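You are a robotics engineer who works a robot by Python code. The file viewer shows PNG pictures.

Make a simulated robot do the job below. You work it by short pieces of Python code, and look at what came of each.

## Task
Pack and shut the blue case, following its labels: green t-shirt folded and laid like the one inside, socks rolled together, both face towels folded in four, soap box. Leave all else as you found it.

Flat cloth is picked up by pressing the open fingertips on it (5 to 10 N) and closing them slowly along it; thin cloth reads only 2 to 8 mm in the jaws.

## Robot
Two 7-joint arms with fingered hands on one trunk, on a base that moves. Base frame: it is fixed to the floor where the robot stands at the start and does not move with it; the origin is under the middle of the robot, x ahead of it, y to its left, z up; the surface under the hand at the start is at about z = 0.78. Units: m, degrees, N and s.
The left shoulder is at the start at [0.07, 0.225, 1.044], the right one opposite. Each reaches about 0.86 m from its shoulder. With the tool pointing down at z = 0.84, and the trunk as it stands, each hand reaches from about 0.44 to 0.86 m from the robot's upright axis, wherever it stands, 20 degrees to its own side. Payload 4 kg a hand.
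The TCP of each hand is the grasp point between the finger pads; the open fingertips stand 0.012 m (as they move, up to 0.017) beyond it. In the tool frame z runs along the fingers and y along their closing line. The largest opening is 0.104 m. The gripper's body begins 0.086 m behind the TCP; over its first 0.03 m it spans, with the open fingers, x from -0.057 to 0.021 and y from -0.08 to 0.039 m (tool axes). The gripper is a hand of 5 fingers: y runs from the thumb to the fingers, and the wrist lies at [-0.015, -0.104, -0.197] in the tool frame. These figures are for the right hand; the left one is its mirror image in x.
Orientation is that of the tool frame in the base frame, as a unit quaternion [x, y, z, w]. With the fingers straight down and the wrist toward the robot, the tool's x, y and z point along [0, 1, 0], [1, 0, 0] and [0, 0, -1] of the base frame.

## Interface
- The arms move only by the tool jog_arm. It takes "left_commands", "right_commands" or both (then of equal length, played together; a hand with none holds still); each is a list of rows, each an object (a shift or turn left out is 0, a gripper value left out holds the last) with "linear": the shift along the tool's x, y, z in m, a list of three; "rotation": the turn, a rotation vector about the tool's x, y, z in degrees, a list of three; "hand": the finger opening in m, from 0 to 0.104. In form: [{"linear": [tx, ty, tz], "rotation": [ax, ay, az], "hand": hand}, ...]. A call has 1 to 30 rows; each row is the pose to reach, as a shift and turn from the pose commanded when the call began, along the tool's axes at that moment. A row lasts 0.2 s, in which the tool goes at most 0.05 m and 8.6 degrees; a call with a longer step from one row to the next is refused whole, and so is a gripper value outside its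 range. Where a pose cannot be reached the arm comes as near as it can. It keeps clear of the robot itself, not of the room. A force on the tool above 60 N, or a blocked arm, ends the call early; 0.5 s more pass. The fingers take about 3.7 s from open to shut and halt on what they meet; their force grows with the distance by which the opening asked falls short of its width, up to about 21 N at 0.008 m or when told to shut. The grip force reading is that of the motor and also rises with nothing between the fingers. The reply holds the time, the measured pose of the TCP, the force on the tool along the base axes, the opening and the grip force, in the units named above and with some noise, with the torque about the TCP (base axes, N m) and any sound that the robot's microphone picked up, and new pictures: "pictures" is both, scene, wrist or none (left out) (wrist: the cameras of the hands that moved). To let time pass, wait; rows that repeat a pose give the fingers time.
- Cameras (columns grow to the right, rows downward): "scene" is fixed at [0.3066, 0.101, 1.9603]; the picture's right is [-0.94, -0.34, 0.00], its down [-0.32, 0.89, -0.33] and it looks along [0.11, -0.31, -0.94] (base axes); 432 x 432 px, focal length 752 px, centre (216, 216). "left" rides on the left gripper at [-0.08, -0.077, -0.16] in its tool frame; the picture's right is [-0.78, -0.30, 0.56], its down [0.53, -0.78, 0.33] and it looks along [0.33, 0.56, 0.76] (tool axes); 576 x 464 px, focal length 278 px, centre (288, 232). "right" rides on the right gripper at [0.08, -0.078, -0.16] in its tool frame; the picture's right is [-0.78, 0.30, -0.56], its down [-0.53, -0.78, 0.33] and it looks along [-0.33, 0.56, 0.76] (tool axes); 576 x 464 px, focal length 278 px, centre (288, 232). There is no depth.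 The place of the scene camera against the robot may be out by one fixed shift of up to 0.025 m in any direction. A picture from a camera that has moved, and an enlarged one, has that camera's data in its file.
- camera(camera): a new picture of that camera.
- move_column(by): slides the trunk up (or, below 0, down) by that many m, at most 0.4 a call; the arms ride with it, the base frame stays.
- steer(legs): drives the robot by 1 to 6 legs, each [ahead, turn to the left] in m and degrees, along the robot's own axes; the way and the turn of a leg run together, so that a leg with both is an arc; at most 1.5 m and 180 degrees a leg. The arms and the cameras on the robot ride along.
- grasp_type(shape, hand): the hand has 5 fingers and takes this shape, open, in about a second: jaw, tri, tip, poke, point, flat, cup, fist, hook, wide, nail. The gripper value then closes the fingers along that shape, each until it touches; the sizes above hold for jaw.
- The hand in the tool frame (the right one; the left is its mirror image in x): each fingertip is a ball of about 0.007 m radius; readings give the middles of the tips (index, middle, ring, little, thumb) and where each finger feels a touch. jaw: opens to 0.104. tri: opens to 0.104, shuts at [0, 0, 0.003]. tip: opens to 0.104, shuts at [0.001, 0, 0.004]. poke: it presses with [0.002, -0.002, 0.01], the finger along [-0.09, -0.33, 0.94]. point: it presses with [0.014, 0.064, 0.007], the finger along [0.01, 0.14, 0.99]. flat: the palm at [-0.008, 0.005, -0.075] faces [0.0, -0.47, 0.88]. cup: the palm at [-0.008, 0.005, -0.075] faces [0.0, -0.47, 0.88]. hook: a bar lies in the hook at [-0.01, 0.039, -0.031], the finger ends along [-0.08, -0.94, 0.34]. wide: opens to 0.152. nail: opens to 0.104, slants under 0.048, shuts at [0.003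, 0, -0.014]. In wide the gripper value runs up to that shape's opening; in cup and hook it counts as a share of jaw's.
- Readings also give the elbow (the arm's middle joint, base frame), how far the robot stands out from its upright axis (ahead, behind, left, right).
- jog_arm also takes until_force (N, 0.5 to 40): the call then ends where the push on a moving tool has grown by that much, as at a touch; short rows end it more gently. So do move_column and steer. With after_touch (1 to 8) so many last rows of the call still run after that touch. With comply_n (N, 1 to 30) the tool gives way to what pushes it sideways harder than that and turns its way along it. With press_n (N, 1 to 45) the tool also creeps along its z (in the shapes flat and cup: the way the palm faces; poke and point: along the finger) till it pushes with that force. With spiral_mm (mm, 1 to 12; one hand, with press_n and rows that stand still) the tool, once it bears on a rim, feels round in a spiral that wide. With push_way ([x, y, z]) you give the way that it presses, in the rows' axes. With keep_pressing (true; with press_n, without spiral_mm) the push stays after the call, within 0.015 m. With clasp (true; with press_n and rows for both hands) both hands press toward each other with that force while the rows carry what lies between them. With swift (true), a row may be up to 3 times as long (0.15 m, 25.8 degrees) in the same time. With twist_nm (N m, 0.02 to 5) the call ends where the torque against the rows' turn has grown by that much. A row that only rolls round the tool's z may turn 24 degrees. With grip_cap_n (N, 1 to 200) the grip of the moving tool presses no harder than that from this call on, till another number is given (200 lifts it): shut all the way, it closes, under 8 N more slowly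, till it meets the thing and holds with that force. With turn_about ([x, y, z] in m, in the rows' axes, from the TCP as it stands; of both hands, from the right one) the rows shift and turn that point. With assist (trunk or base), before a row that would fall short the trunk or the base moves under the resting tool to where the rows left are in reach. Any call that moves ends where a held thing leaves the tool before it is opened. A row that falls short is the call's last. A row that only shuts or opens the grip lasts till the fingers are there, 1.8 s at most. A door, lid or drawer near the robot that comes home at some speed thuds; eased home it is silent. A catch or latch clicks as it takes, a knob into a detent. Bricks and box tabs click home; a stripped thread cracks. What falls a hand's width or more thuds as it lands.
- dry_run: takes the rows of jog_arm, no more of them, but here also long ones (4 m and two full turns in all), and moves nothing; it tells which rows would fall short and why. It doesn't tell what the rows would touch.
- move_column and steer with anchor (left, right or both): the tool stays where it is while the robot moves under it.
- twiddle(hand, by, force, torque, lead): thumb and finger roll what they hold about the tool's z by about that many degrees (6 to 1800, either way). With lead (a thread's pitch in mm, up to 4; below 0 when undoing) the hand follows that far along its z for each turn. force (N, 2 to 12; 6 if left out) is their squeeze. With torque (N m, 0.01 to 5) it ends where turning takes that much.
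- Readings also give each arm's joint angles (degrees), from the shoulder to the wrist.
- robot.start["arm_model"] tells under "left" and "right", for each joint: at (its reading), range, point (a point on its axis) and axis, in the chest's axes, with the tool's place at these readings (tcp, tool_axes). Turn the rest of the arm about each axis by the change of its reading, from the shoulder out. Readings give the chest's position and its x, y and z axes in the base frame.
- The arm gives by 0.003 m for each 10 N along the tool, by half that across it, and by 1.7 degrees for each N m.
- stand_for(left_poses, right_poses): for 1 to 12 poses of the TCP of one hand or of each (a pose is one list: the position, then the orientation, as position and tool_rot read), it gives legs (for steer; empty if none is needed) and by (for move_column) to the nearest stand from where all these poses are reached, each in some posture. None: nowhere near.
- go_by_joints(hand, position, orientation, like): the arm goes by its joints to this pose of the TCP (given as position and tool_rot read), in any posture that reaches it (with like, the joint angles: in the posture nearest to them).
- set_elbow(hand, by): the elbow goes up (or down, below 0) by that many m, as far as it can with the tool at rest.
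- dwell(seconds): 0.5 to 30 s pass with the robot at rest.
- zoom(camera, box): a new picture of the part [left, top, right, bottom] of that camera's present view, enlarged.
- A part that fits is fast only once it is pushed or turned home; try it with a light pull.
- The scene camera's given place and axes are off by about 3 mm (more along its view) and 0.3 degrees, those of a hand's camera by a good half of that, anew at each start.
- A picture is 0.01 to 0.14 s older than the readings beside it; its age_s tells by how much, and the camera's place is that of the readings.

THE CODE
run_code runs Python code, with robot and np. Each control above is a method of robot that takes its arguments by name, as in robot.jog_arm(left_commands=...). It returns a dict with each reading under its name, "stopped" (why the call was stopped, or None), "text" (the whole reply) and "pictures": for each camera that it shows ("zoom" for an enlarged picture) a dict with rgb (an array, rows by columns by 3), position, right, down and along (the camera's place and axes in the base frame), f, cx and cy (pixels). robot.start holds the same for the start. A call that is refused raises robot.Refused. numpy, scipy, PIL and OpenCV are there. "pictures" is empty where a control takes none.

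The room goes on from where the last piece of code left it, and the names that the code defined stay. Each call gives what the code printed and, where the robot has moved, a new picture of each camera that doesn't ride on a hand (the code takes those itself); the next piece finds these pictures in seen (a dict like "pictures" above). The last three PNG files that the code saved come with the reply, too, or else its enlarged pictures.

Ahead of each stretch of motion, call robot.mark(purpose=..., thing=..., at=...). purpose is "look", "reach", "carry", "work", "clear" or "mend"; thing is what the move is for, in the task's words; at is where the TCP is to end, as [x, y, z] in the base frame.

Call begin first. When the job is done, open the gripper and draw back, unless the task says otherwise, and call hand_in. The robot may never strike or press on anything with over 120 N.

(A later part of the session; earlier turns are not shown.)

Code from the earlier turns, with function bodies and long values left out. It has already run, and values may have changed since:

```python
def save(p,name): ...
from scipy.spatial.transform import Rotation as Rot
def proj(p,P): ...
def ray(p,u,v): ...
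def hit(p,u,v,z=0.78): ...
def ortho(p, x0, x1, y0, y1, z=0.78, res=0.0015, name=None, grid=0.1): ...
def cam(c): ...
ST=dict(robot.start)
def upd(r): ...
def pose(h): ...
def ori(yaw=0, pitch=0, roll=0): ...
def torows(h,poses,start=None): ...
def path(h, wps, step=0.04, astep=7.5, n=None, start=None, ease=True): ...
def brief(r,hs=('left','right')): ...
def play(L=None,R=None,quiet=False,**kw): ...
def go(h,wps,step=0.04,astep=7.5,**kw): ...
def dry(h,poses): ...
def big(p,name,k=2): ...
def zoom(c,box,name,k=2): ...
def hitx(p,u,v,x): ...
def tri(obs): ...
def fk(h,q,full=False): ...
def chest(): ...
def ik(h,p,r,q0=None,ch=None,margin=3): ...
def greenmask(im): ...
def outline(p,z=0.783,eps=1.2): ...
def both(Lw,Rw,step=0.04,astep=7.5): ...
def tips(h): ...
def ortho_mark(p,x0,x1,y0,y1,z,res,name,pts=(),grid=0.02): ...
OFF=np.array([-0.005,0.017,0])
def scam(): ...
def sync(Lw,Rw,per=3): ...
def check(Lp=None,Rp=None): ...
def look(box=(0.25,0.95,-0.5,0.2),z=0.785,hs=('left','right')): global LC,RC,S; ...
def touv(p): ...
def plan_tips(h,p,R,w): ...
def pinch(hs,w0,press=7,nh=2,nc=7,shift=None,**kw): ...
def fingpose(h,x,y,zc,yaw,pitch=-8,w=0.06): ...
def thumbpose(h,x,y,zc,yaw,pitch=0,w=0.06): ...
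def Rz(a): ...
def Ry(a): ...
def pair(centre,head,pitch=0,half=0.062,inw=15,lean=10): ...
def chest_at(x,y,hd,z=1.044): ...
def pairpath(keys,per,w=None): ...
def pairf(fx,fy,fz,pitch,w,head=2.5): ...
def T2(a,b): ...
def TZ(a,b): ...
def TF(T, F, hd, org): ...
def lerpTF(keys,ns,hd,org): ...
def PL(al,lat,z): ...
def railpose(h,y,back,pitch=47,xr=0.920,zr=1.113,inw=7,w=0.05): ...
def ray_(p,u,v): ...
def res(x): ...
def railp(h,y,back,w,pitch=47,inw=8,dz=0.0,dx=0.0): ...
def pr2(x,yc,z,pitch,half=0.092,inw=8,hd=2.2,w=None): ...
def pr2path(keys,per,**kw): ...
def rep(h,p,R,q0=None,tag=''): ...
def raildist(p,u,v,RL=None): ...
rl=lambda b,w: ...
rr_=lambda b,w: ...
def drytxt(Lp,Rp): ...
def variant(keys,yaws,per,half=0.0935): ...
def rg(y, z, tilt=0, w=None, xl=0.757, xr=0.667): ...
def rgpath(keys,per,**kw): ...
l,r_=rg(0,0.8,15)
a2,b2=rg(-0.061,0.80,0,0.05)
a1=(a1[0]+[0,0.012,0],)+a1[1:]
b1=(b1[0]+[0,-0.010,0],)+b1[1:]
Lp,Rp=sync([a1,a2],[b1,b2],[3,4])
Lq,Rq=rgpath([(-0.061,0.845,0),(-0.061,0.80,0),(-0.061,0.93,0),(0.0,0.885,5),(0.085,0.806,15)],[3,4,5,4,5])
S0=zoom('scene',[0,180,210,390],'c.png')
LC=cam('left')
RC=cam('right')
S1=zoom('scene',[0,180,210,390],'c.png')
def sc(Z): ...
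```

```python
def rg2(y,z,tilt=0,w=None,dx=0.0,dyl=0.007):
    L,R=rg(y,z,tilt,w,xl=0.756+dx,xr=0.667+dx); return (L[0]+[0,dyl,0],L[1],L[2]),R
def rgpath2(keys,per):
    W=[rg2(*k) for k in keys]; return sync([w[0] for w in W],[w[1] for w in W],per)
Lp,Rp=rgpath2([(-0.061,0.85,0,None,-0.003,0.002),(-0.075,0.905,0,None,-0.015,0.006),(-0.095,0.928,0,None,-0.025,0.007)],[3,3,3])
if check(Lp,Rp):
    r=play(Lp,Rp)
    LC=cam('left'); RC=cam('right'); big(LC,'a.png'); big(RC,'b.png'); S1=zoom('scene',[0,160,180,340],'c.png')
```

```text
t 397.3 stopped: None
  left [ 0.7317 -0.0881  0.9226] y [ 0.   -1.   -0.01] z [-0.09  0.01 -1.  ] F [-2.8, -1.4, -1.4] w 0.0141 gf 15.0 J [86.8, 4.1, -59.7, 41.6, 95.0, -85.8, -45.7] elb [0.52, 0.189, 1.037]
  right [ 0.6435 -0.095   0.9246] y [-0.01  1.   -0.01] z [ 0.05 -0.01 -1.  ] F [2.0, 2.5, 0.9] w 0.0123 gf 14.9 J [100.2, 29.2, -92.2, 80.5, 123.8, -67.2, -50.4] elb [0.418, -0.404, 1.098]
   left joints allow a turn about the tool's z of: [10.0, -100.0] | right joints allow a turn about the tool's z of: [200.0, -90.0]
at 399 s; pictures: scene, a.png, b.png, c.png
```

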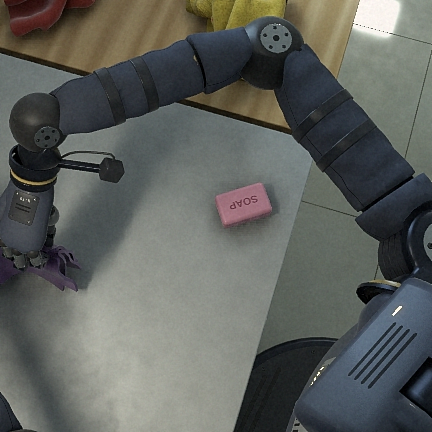

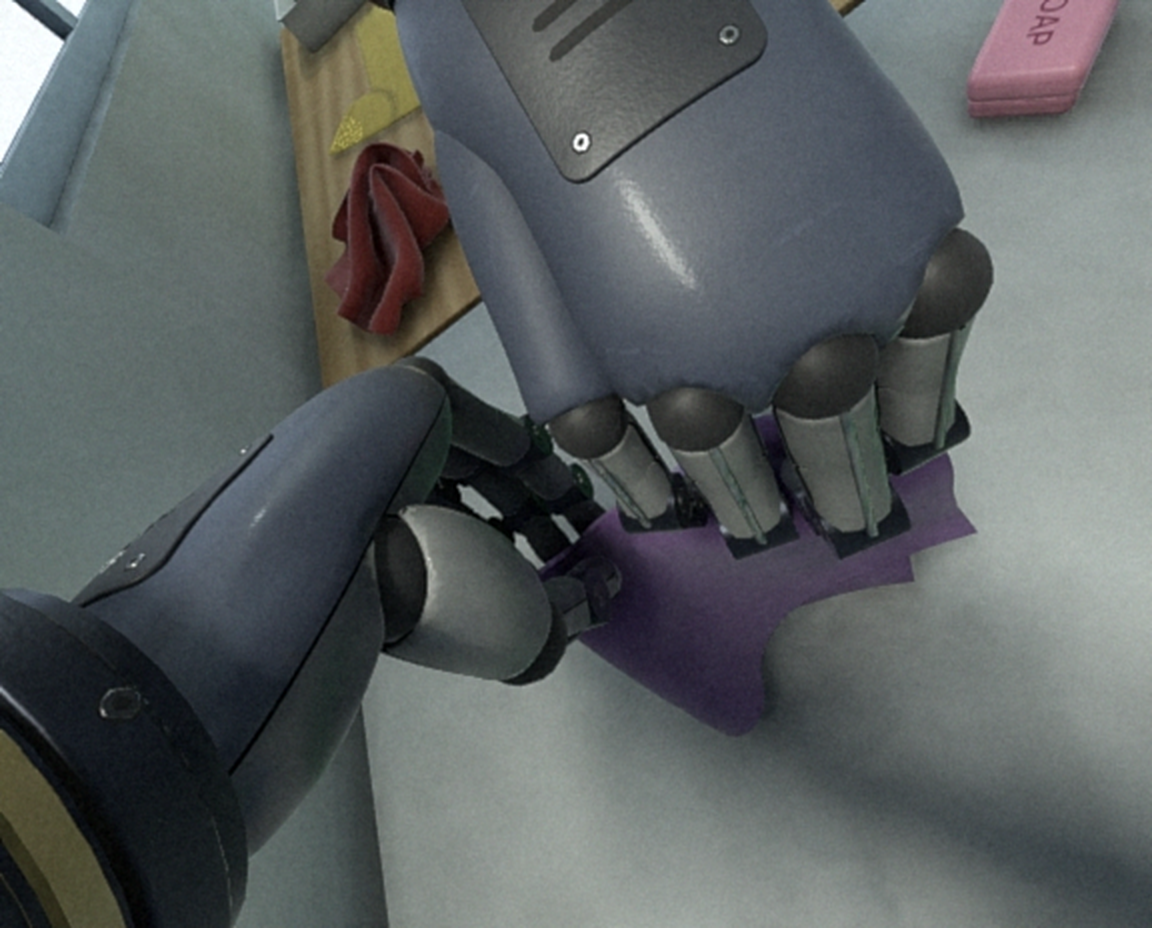

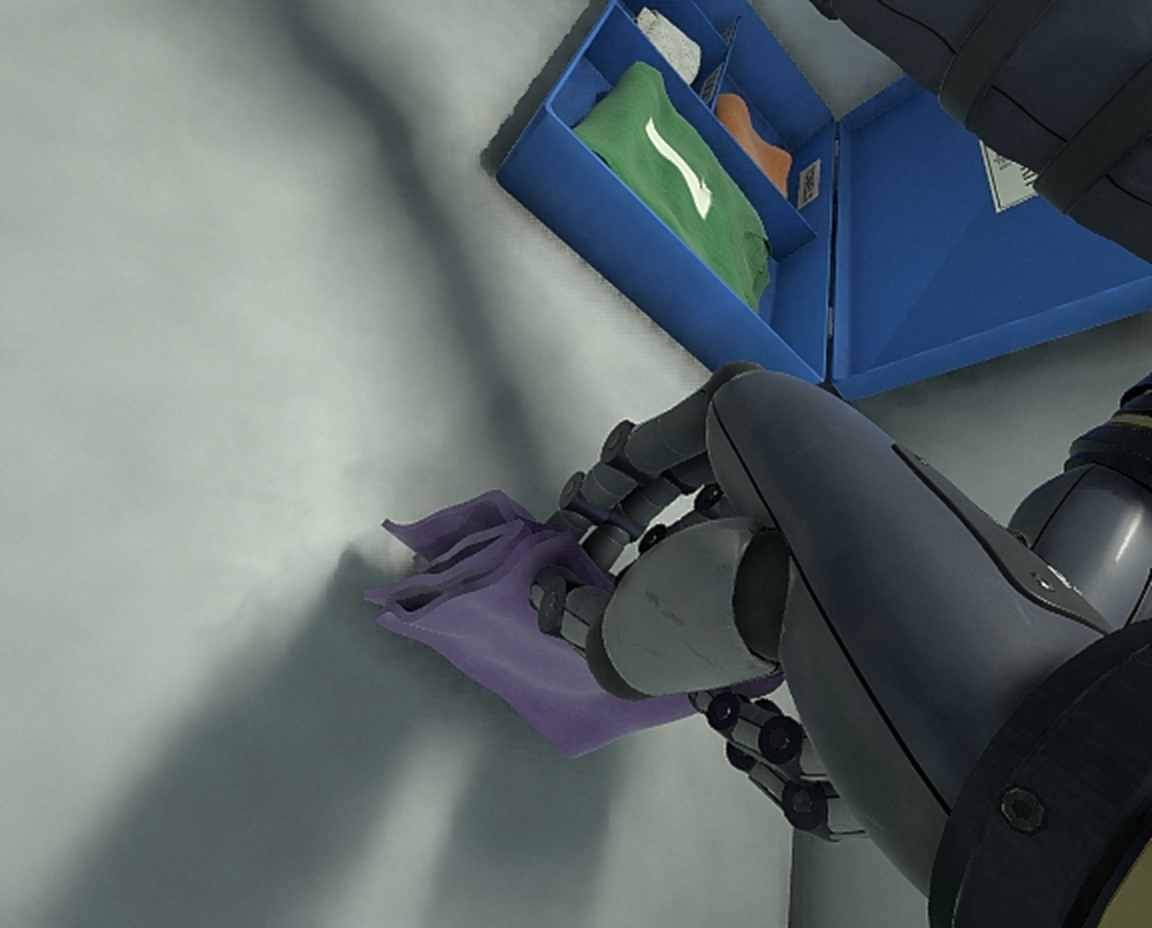

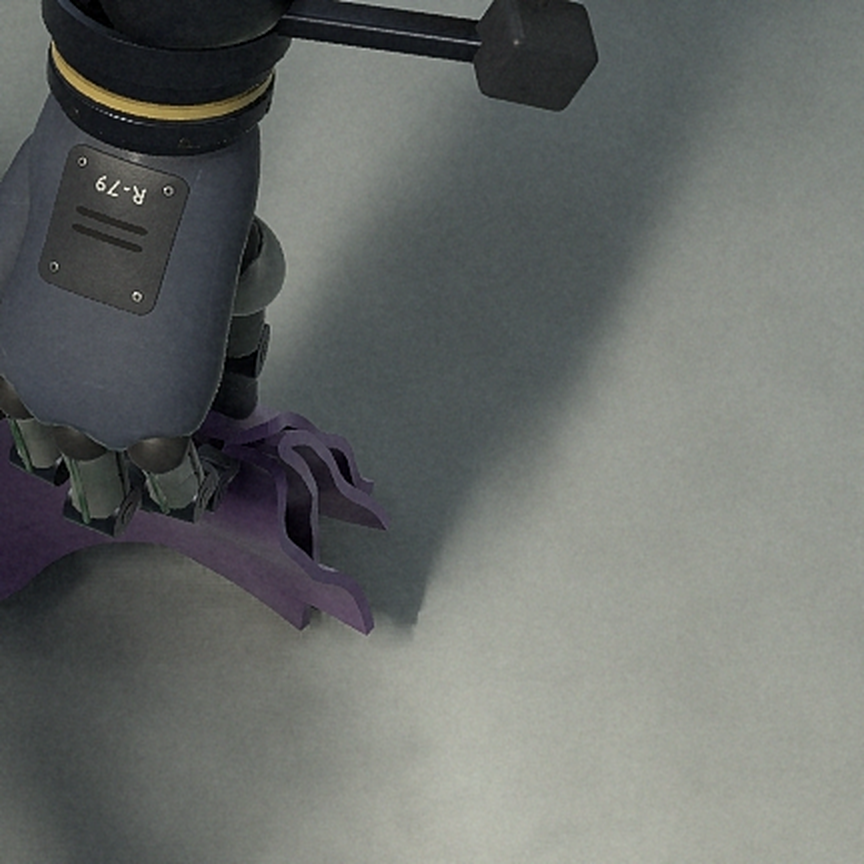

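```python
def onsphere(p,u,v,c,rad):
    d=ray(p,u,v); o=p['position']-np.array(c); b=o@d; disc=b*b-(o@o-rad*rad)
    return p['position']+(-b+np.sqrt(max(disc,0)))*d
for rad in(0.115,0.125,0.135): print(rad,np.round(onsphere(LC,370,368,(0.762,-0.088,0.925),rad),4),np.round(onsphere(RC,574/2,757/2,(0.762,-0.088,0.925),rad),4))
print(tri([(LC,976/2,531/2),(RC,382/2,523/2),(sc(S1),371/2,633/2)]))
print(tri([(LC,913/2,581/2),(sc(S1),303/2,629/2)]))
print(tri([(RC,365/2,596/2),(sc(S1),388/2,528/2)]),tri([(RC,376/2,622/2),(sc(S1),373/2,490/2)]))
```

```text
0.115 [ 0.7276 -0.0297  0.832 ] [ 0.7442 -0.1302  0.8195]
0.125 [ 0.7309 -0.0306  0.8184] [ 0.7532 -0.1281  0.8069]
0.135 [ 0.7339 -0.0315  0.8056] [ 0.7614 -0.1263  0.7955]
(array([ 0.60193357, -0.06914757,  0.80374867]), [0.0008, 0.0004, 0.0011])
(array([ 0.63135765, -0.06629445,  0.77633446]), [0.0003, 0.0003])
(array([ 0.61313581, -0.10358016,  0.7989027 ]), [0.0006, 0.0006]) (array([ 0.6222512 , -0.11293352,  0.80384782]), [0.0011, 0.0011])
at 399 s; pictures: none, as the robot has not moved
```

```python
Lp,Rp=rgpath2([(-0.088,0.930,16,None,-0.025,0.004),(-0.060,0.918,29,None,-0.025,0.002)],[3,3])
Lq,Rq=rgpath2([(-0.088,0.930,16,None,-0.025,0.004),(-0.060,0.918,29,None,-0.025,0.002),(0.0,0.875,25,None,-0.025),(0.045,0.835,18,None,-0.025),(0.08,0.808,10,None,-0.025)],[3,3,3,3,3])
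print(drytxt(Lq,Rq))
if check(Lp,Rp):
    r=play(Lp,Rp)
    LC=cam('left'); RC=cam('right'); big(LC,'a.png'); big(RC,'b.png'); S1=zoom('scene',[0,190,180,370],'c.png')
    for rad in(0.115,0.125,0.135): pass
```

```text
every row is in reach
t 401.1 stopped: None
  left [ 0.7313 -0.0569  0.9175] y [ 0.01 -0.87  0.49] z [-0.09 -0.49 -0.87] F [-3.4, -1.0, 0.3] w 0.0127 gf 15.5 J [70.0, 18.4, -46.1, 58.5, 109.5, -73.3, -55.2] elb [0.501, 0.275, 0.95]
  right [ 0.642  -0.0591  0.9186] y [-0.01  0.87 -0.49] z [ 0.05 -0.49 -0.87] F [2.7, -0.4, 0.7] w 0.0096 gf 14.9 J [109.4, 8.7, -103.0, 71.4, 114.4, -79.4, -38.5] elb [0.449, -0.294, 1.151]
   left joints allow a turn about the tool's z of: [30.0, -100.0] | right joints allow a turn about the tool's z of: [130.0, -50.0]
at 402 s; pictures: scene, a.png, b.png, c.png
```

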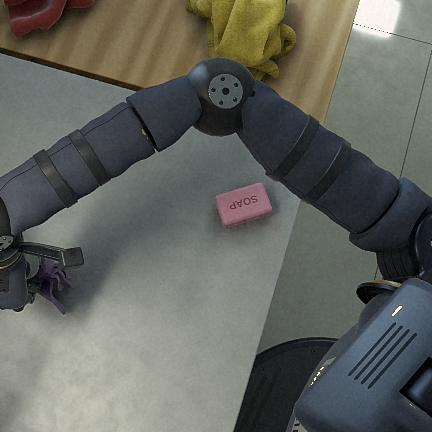

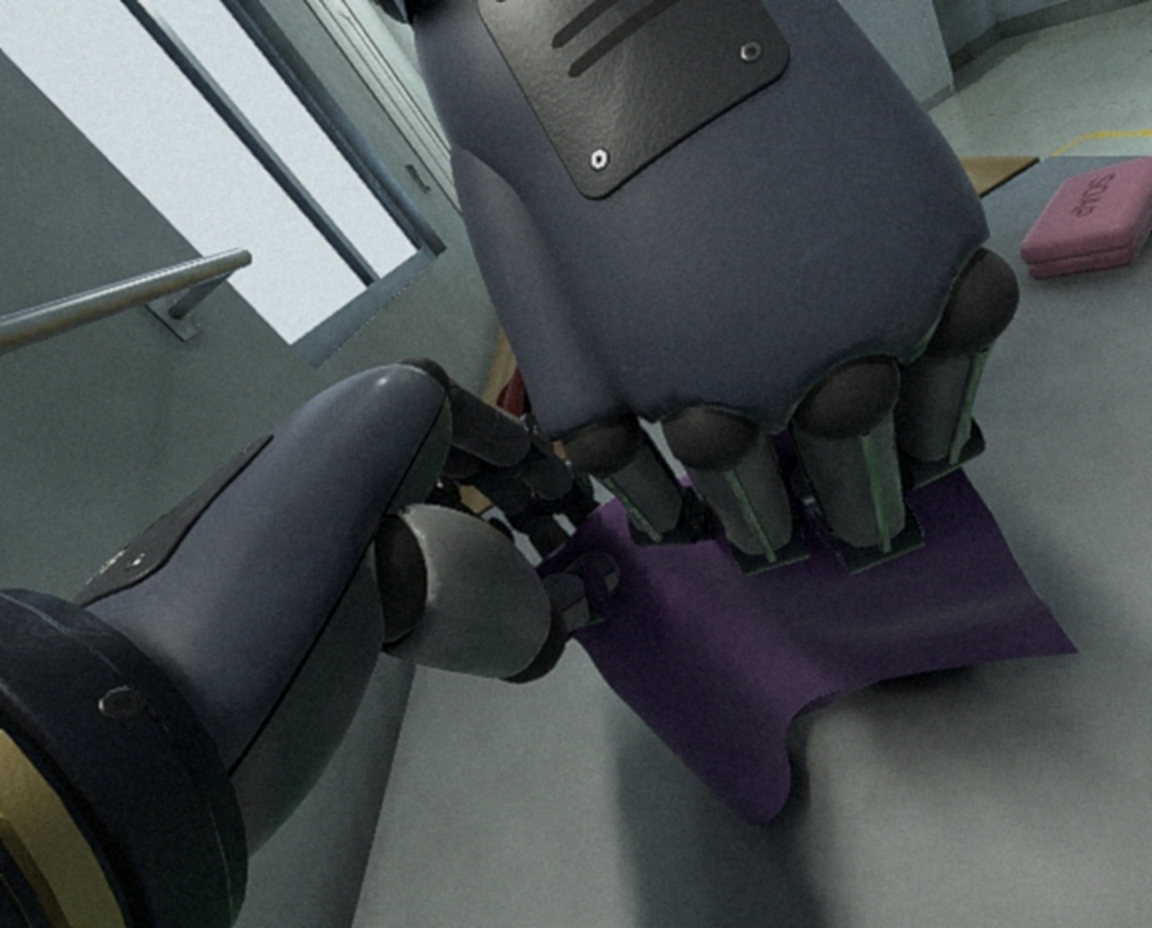

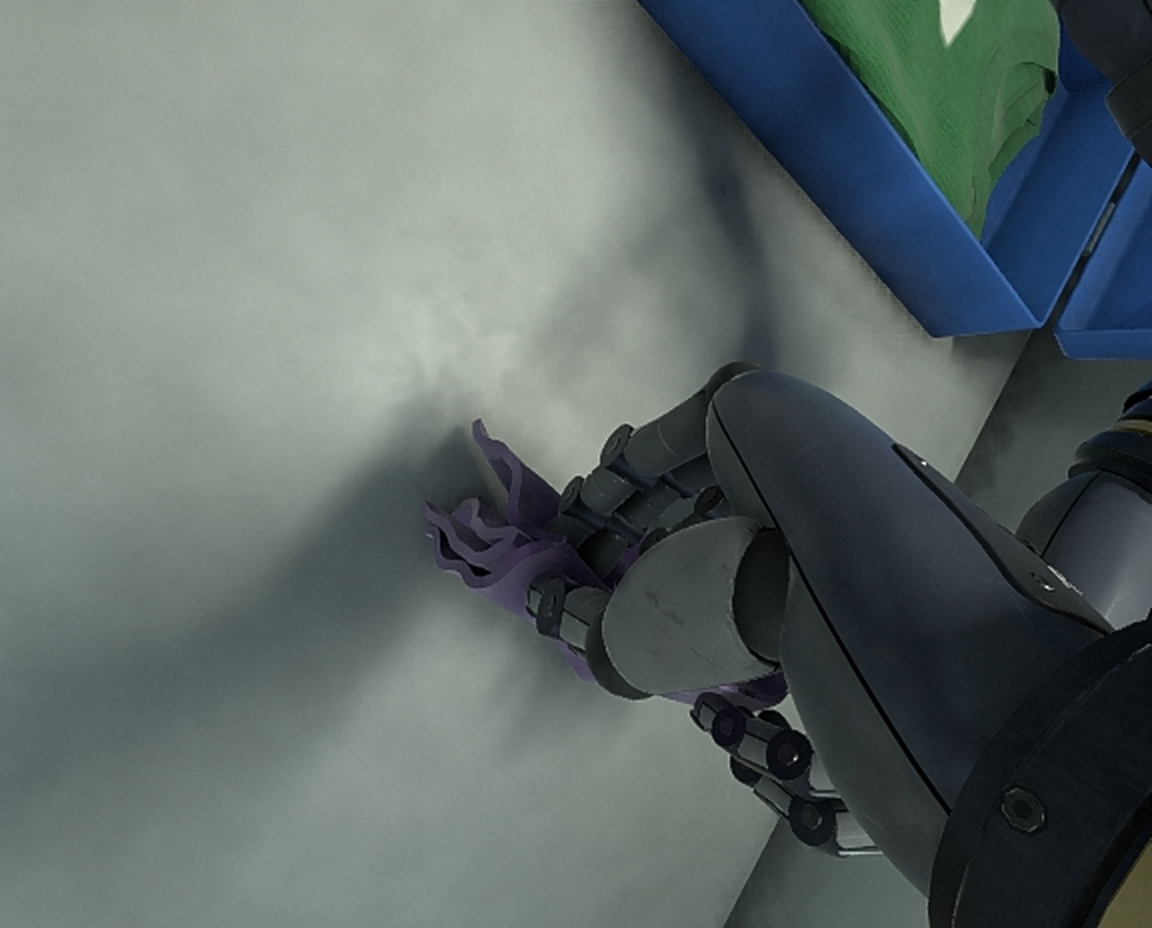

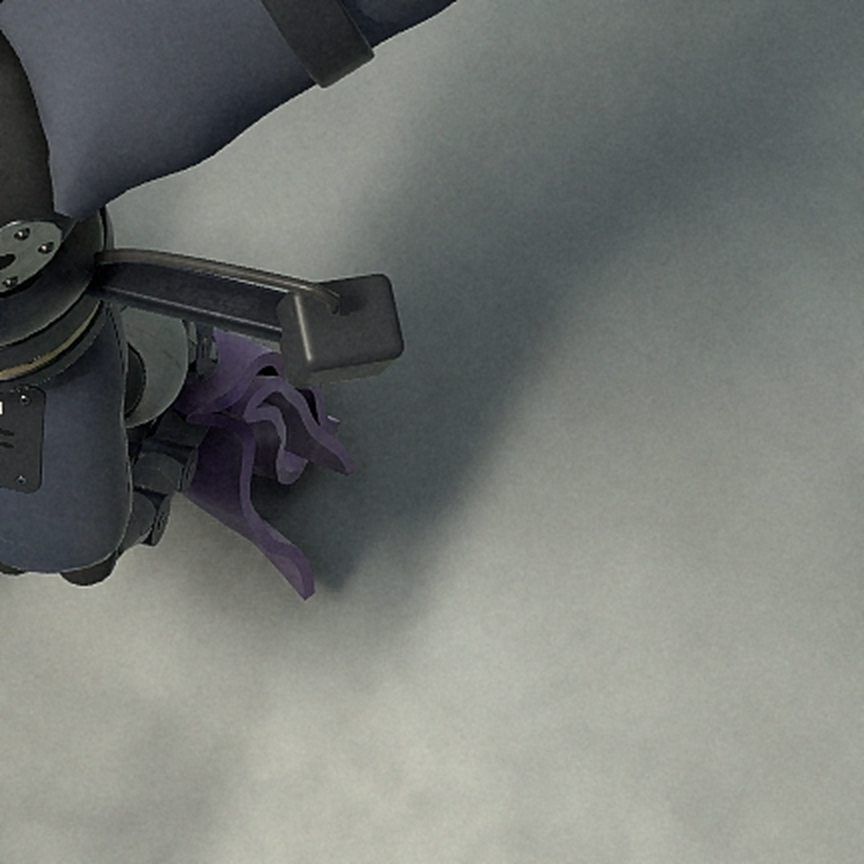

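```python
for rad in(0.115,0.125,0.135): print(rad,np.round(onsphere(LC,765/2,825/2,(0.762,-0.057,0.92),rad),4))
print(np.round(hit(LC,765/2,825/2,0.783),4))
print(tri([(LC,1078/2,653/2),(RC,477/2,421/2),(sc(S1),310/2,598/2)]))
q=ST['left_joint angles']
for k in [(-0.02,0.895,26,None,-0.025,0.002),(0.02,0.865,19,None,-0.025,0.003),(0.055,0.832,13,None,-0.025,0.003),(0.085,0.808,8,None,-0.025,0.003)]:
    l,_=rg2(*k); q=rep('left',l[0],l[1],q)
```

```text
0.115 [ 0.7238 -0.0125  0.8211]
0.125 [ 0.7284 -0.0203  0.8053]
0.135 [ 0.7324 -0.0271  0.7917]
[ 0.735  -0.0315  0.783 ]
(array([ 0.60686023, -0.02824812,  0.81719473]), [0.0049, 0.0016, 0.0043])
 left [ 0.731 -0.018  0.895] [ 69.  22. -46.  60. 109. -76. -57.] err 0.0 0.0 elb [0.5  0.3  0.94]
 left [0.731 0.023 0.865] [ 68.  26. -49.  60. 107. -79. -58.] err 0.0 0.0 elb [0.49 0.32 0.95]
 left [0.731 0.058 0.832] [ 68.  28. -51.  60. 104. -81. -59.] err 0.0 0.0 elb [0.48 0.33 0.94]
 left [0.731 0.088 0.808] [ 67.  30. -53.  60. 102. -82. -61.] err 0.0 0.0 elb [0.48 0.34 0.94]
at 402 s; pictures: none, as the robot has not moved
```

```python
Lp,Rp=rgpath2([(-0.035,0.902,29,None,-0.025,0.000),(0.015,0.884,25,None,-0.025,0.000)],[2,3])
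if check(Lp,Rp):
    r=play(Lp,Rp)
    LC=cam('left'); RC=cam('right'); big(LC,'a.png'); big(RC,'b.png'); S1=zoom('scene',[0,220,180,400],'c.png')
```

```text
t 403.9 stopped: None
  left [0.7313 0.0156 0.8845] y [ 0.   -0.91  0.42] z [-0.09 -0.42 -0.9 ] F [-3.8, -1.8, -1.5] w 0.0127 gf 15.1 J [67.1, 25.2, -44.9, 60.0, 109.6, -79.1, -59.1] elb [0.488, 0.314, 0.94]
  right [0.6423 0.0146 0.8838] y [-0.    0.91 -0.42] z [ 0.06 -0.42 -0.91] F [2.2, 1.5, 0.7] w 0.0087 gf 15.7 J [105.0, 0.3, -102.5, 66.0, 113.4, -73.7, -35.6] elb [0.462, -0.246, 1.127]
   left joints allow a turn about the tool's z of: [40.0, -100.0] | right joints allow a turn about the tool's z of: [100.0, -40.0]
at 404 s; pictures: scene, a.png, b.png, c.png
```

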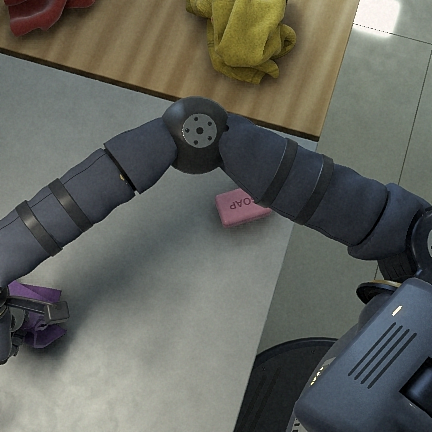

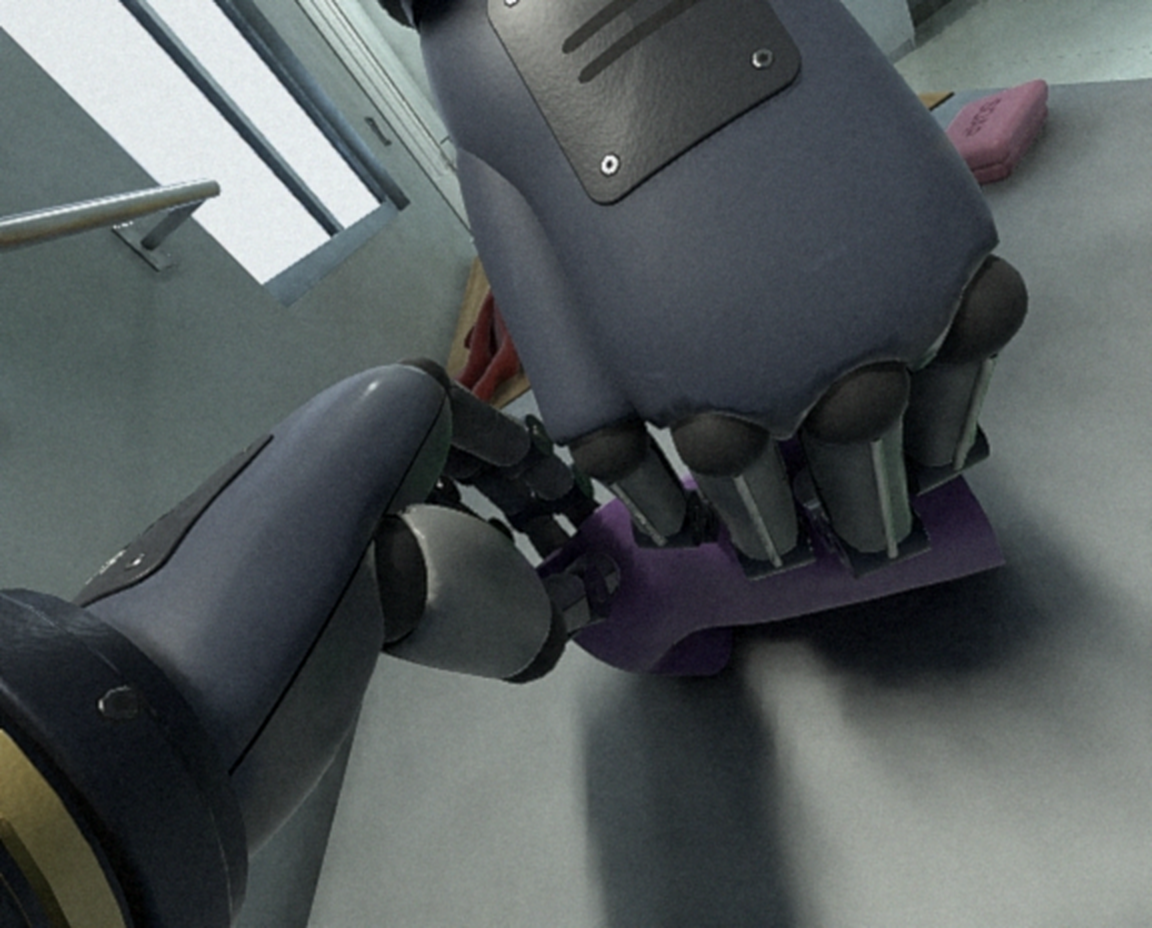

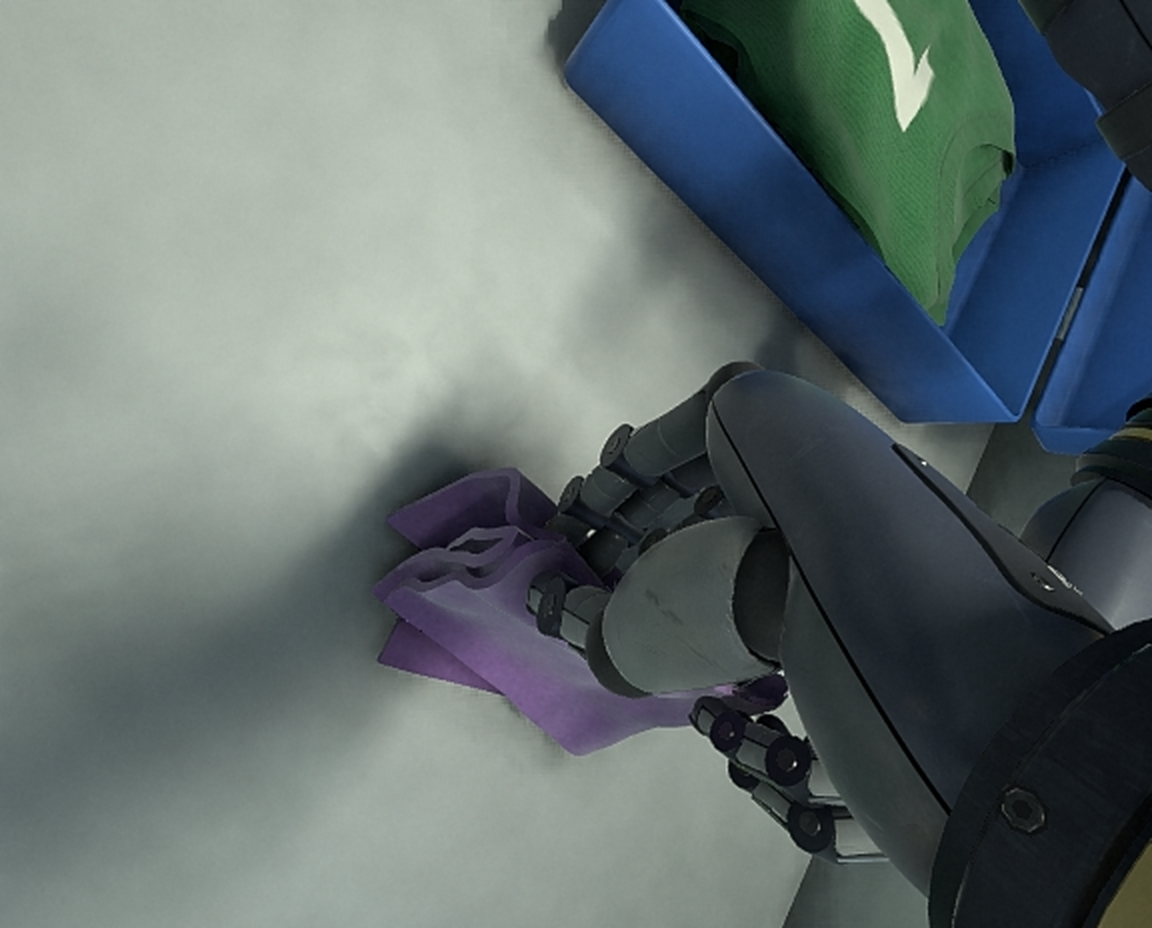

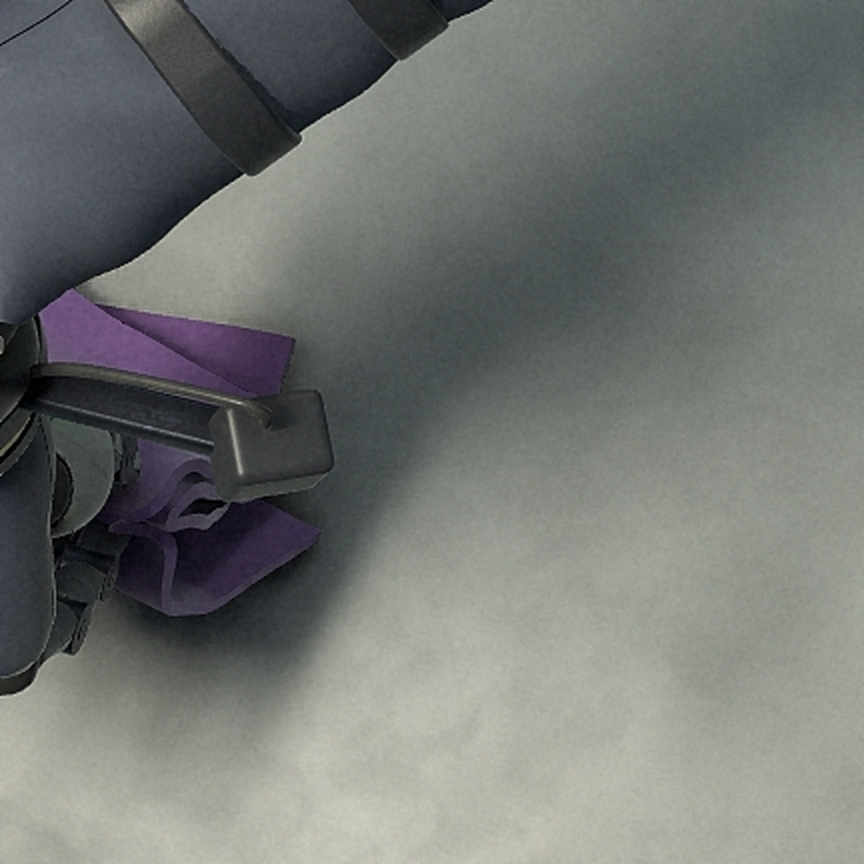

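```python
ZB=zoom('right',[175,220,305,360],'a.png'); ZA=zoom('left',[270,240,400,345],'b.png')
print('inner lead corner',tri([(RC,378/2,660/2),(sc(S1),294/2,338/2)]))
print('outer lead corner',tri([(RC,385/2,520/2),(sc(S1),320/2,536/2)]))
print('top tube corner',tri([(RC,575/2,755/2),(sc(S1),76/2,287/2)]))
```

```text
inner lead corner (array([ 0.62883592, -0.06233366,  0.79875536]), [0.0005, 0.0005])
outer lead corner (array([ 0.60417557, -0.01068377,  0.75526872]), [0.0009, 0.0009])
top tube corner (array([ 0.66696903, -0.03524512,  0.90528265]), [0.0025, 0.0025])
at 404 s; pictures: a.png, b.png
```

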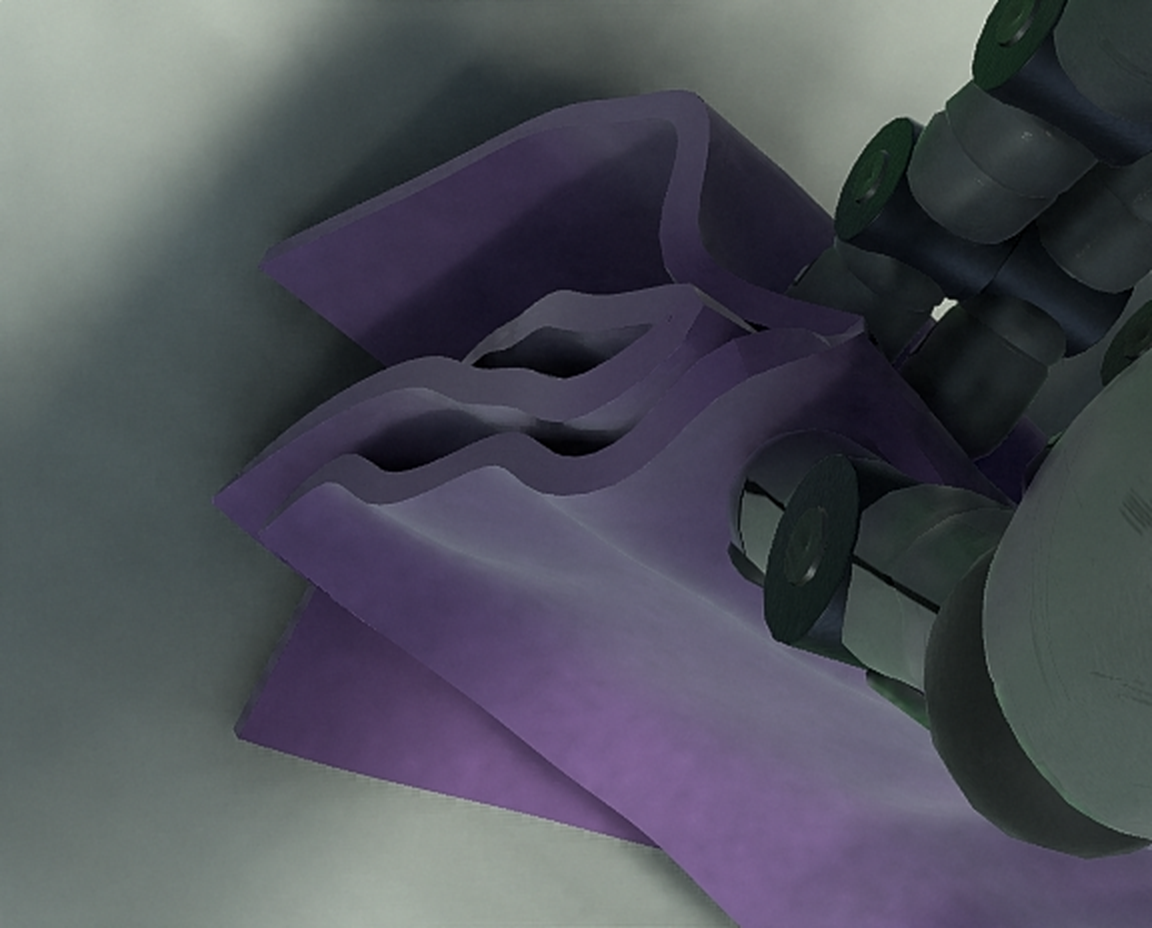

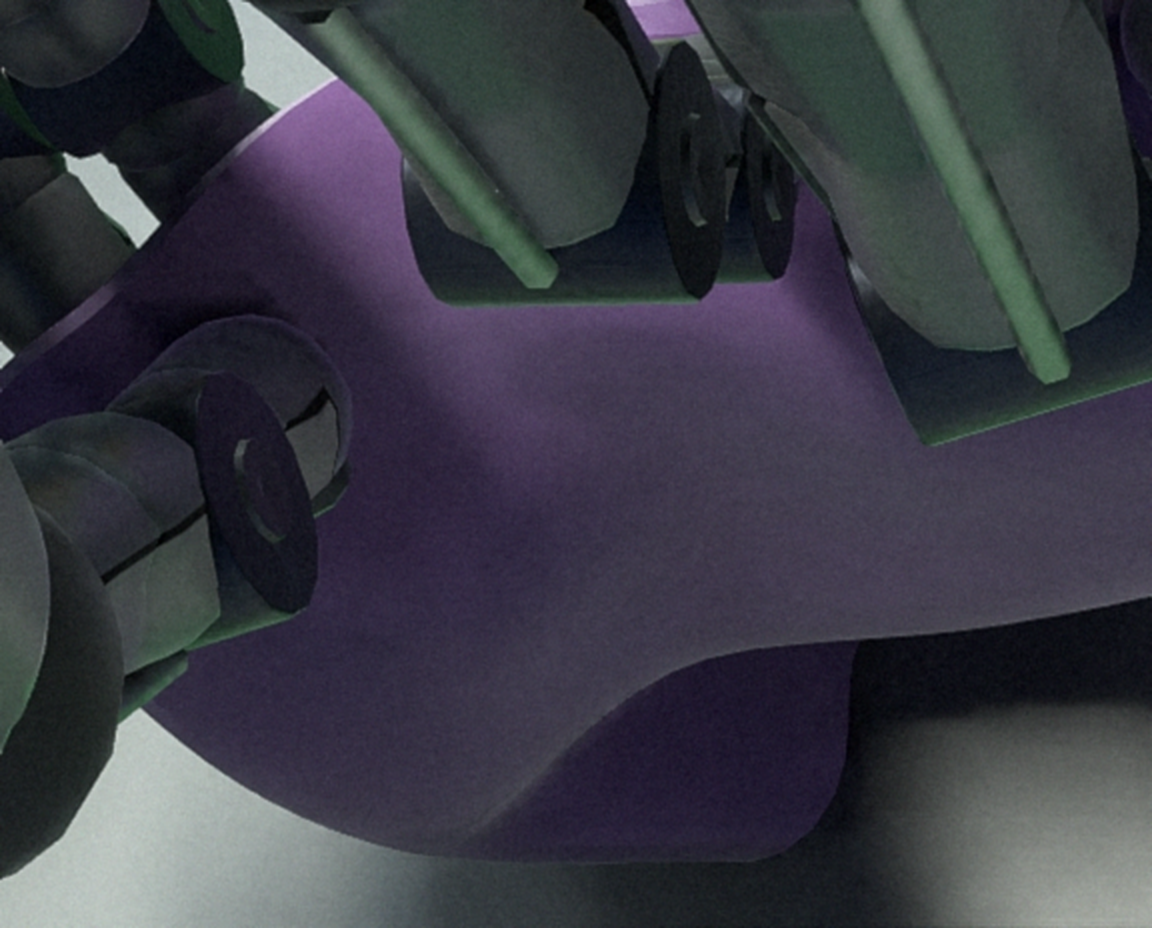

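```python
Lp,Rp=rgpath2([(0.06,0.870,21,None,-0.025,0.000),(0.098,0.838,15,None,-0.025,0.0),(0.120,0.809,9,None,-0.025,0.0)],[3,3,3])
if check(Lp,Rp):
    r=play(Lp,Rp)
    LC=cam('left'); RC=cam('right'); big(LC,'a.png'); big(RC,'b.png'); S1=zoom('scene',[0,272,160,432],'c.png')
```

```text
t 406.2 stopped: None
  left [0.7305 0.1196 0.8096] y [ 0.01 -0.99  0.16] z [-0.09 -0.16 -0.98] F [-5.8, 0.3, 1.7] w 0.0122 gf 14.5 J [65.6, 33.1, -50.3, 59.4, 103.2, -84.7, -63.8] elb [0.471, 0.356, 0.941]
  right [0.6418 0.1199 0.8102] y [-0.01  0.99 -0.16] z [ 0.05 -0.16 -0.99] F [4.0, 1.4, 2.3] w 0.0083 gf 15.2 J [88.5, -6.6, -92.7, 58.8, 103.5, -62.4, -36.0] elb [0.472, -0.207, 1.038]
   left joints allow a turn about the tool's z of: [40.0, -100.0] | right joints allow a turn about the tool's z of: [90.0, -30.0]
at 406 s; pictures: scene, a.png, b.png, c.png
```

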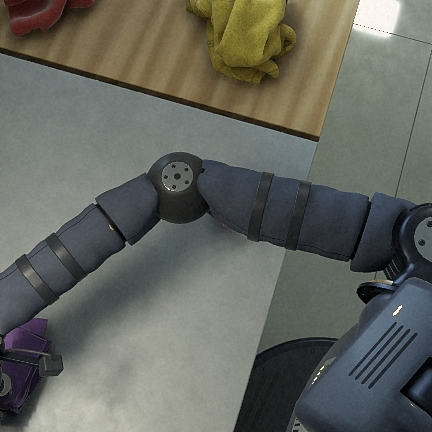

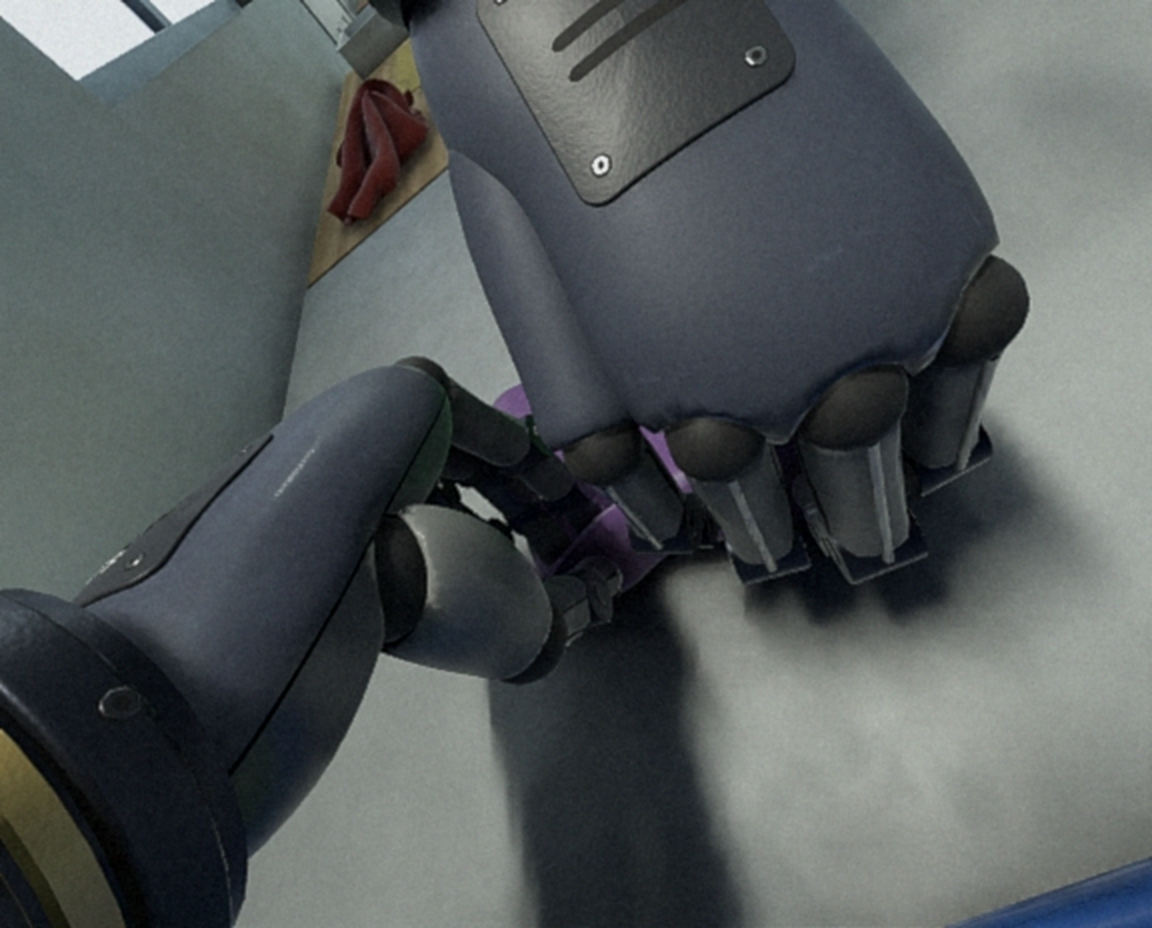

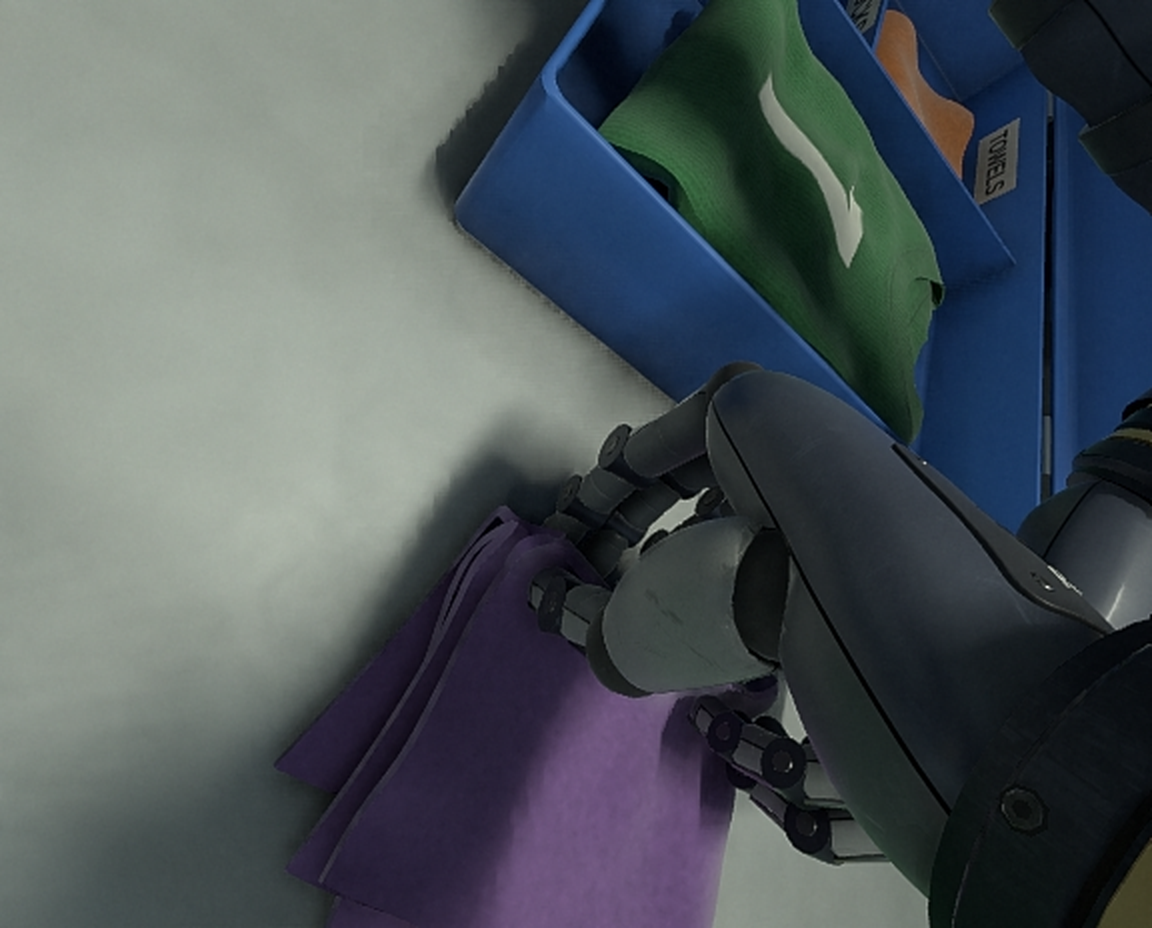

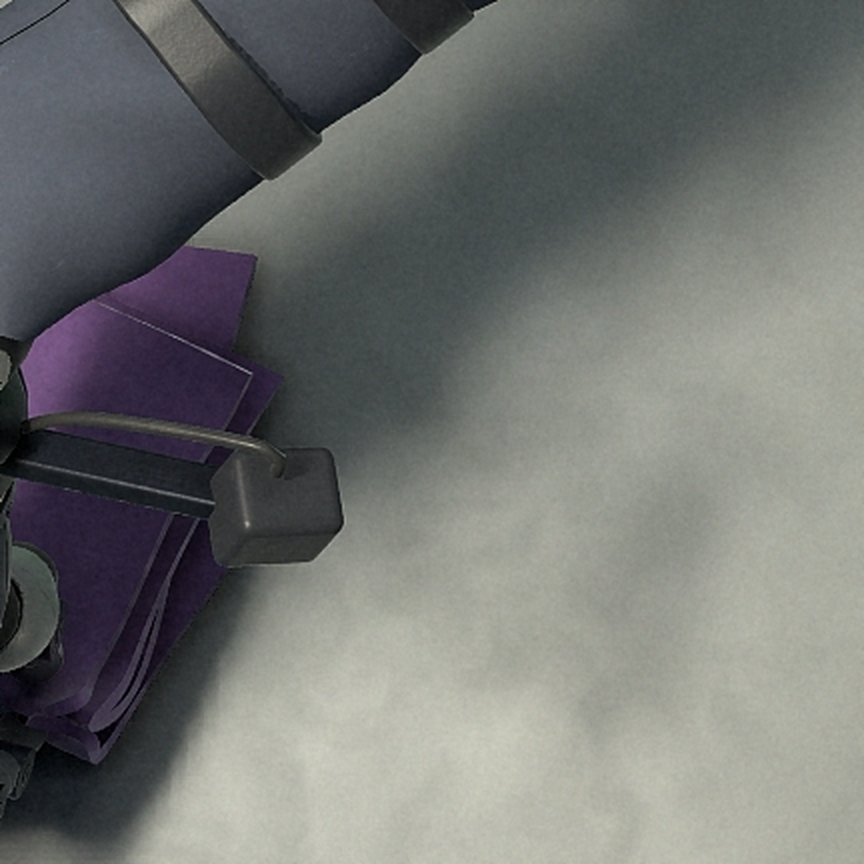

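```python
print('L1',np.round(hit(RC,275/2,765/2,0.785),4))
print('L2',np.round(hit(sc(S1),255/2,256/2,0.787),4))
print('L3',np.round(hit(sc(S1),283/2,376/2,0.793),4),np.round(hit(RC,288/2,870/2,0.793),4))
print('L4',np.round(hit(sc(S1),252/2,372/2,0.80),4),np.round(hit(RC,322/2,882/2,0.80),4))
print('fold free',np.round(hit(sc(S1),97/2,762/2,0.80),4),np.round(hit(RC,503/2,508/2,0.80),4))
ortho(sc(S1),0.56,0.80,-0.06,0.18,z=0.79,res=0.0003,name='a.png',grid=0.02)
ortho(RC,0.56,0.80,-0.06,0.18,z=0.79,res=0.0003,name='b.png',grid=0.02)
ZB=zoom('right',[200,235,320,335],'c.png')
```

```text
L1 [0.596  0.0327 0.785 ]
L2 [ 0.6333 -0.0137  0.787 ]
L3 [0.6096 0.0161 0.793 ] [0.6118 0.0134 0.793 ]
L4 [0.6165 0.0187 0.8   ] [0.6193 0.0151 0.8   ]
fold free [0.6121 0.1323 0.8   ] [0.6146 0.1287 0.8   ]
at 406 s; pictures: a.png, b.png, c.png
```

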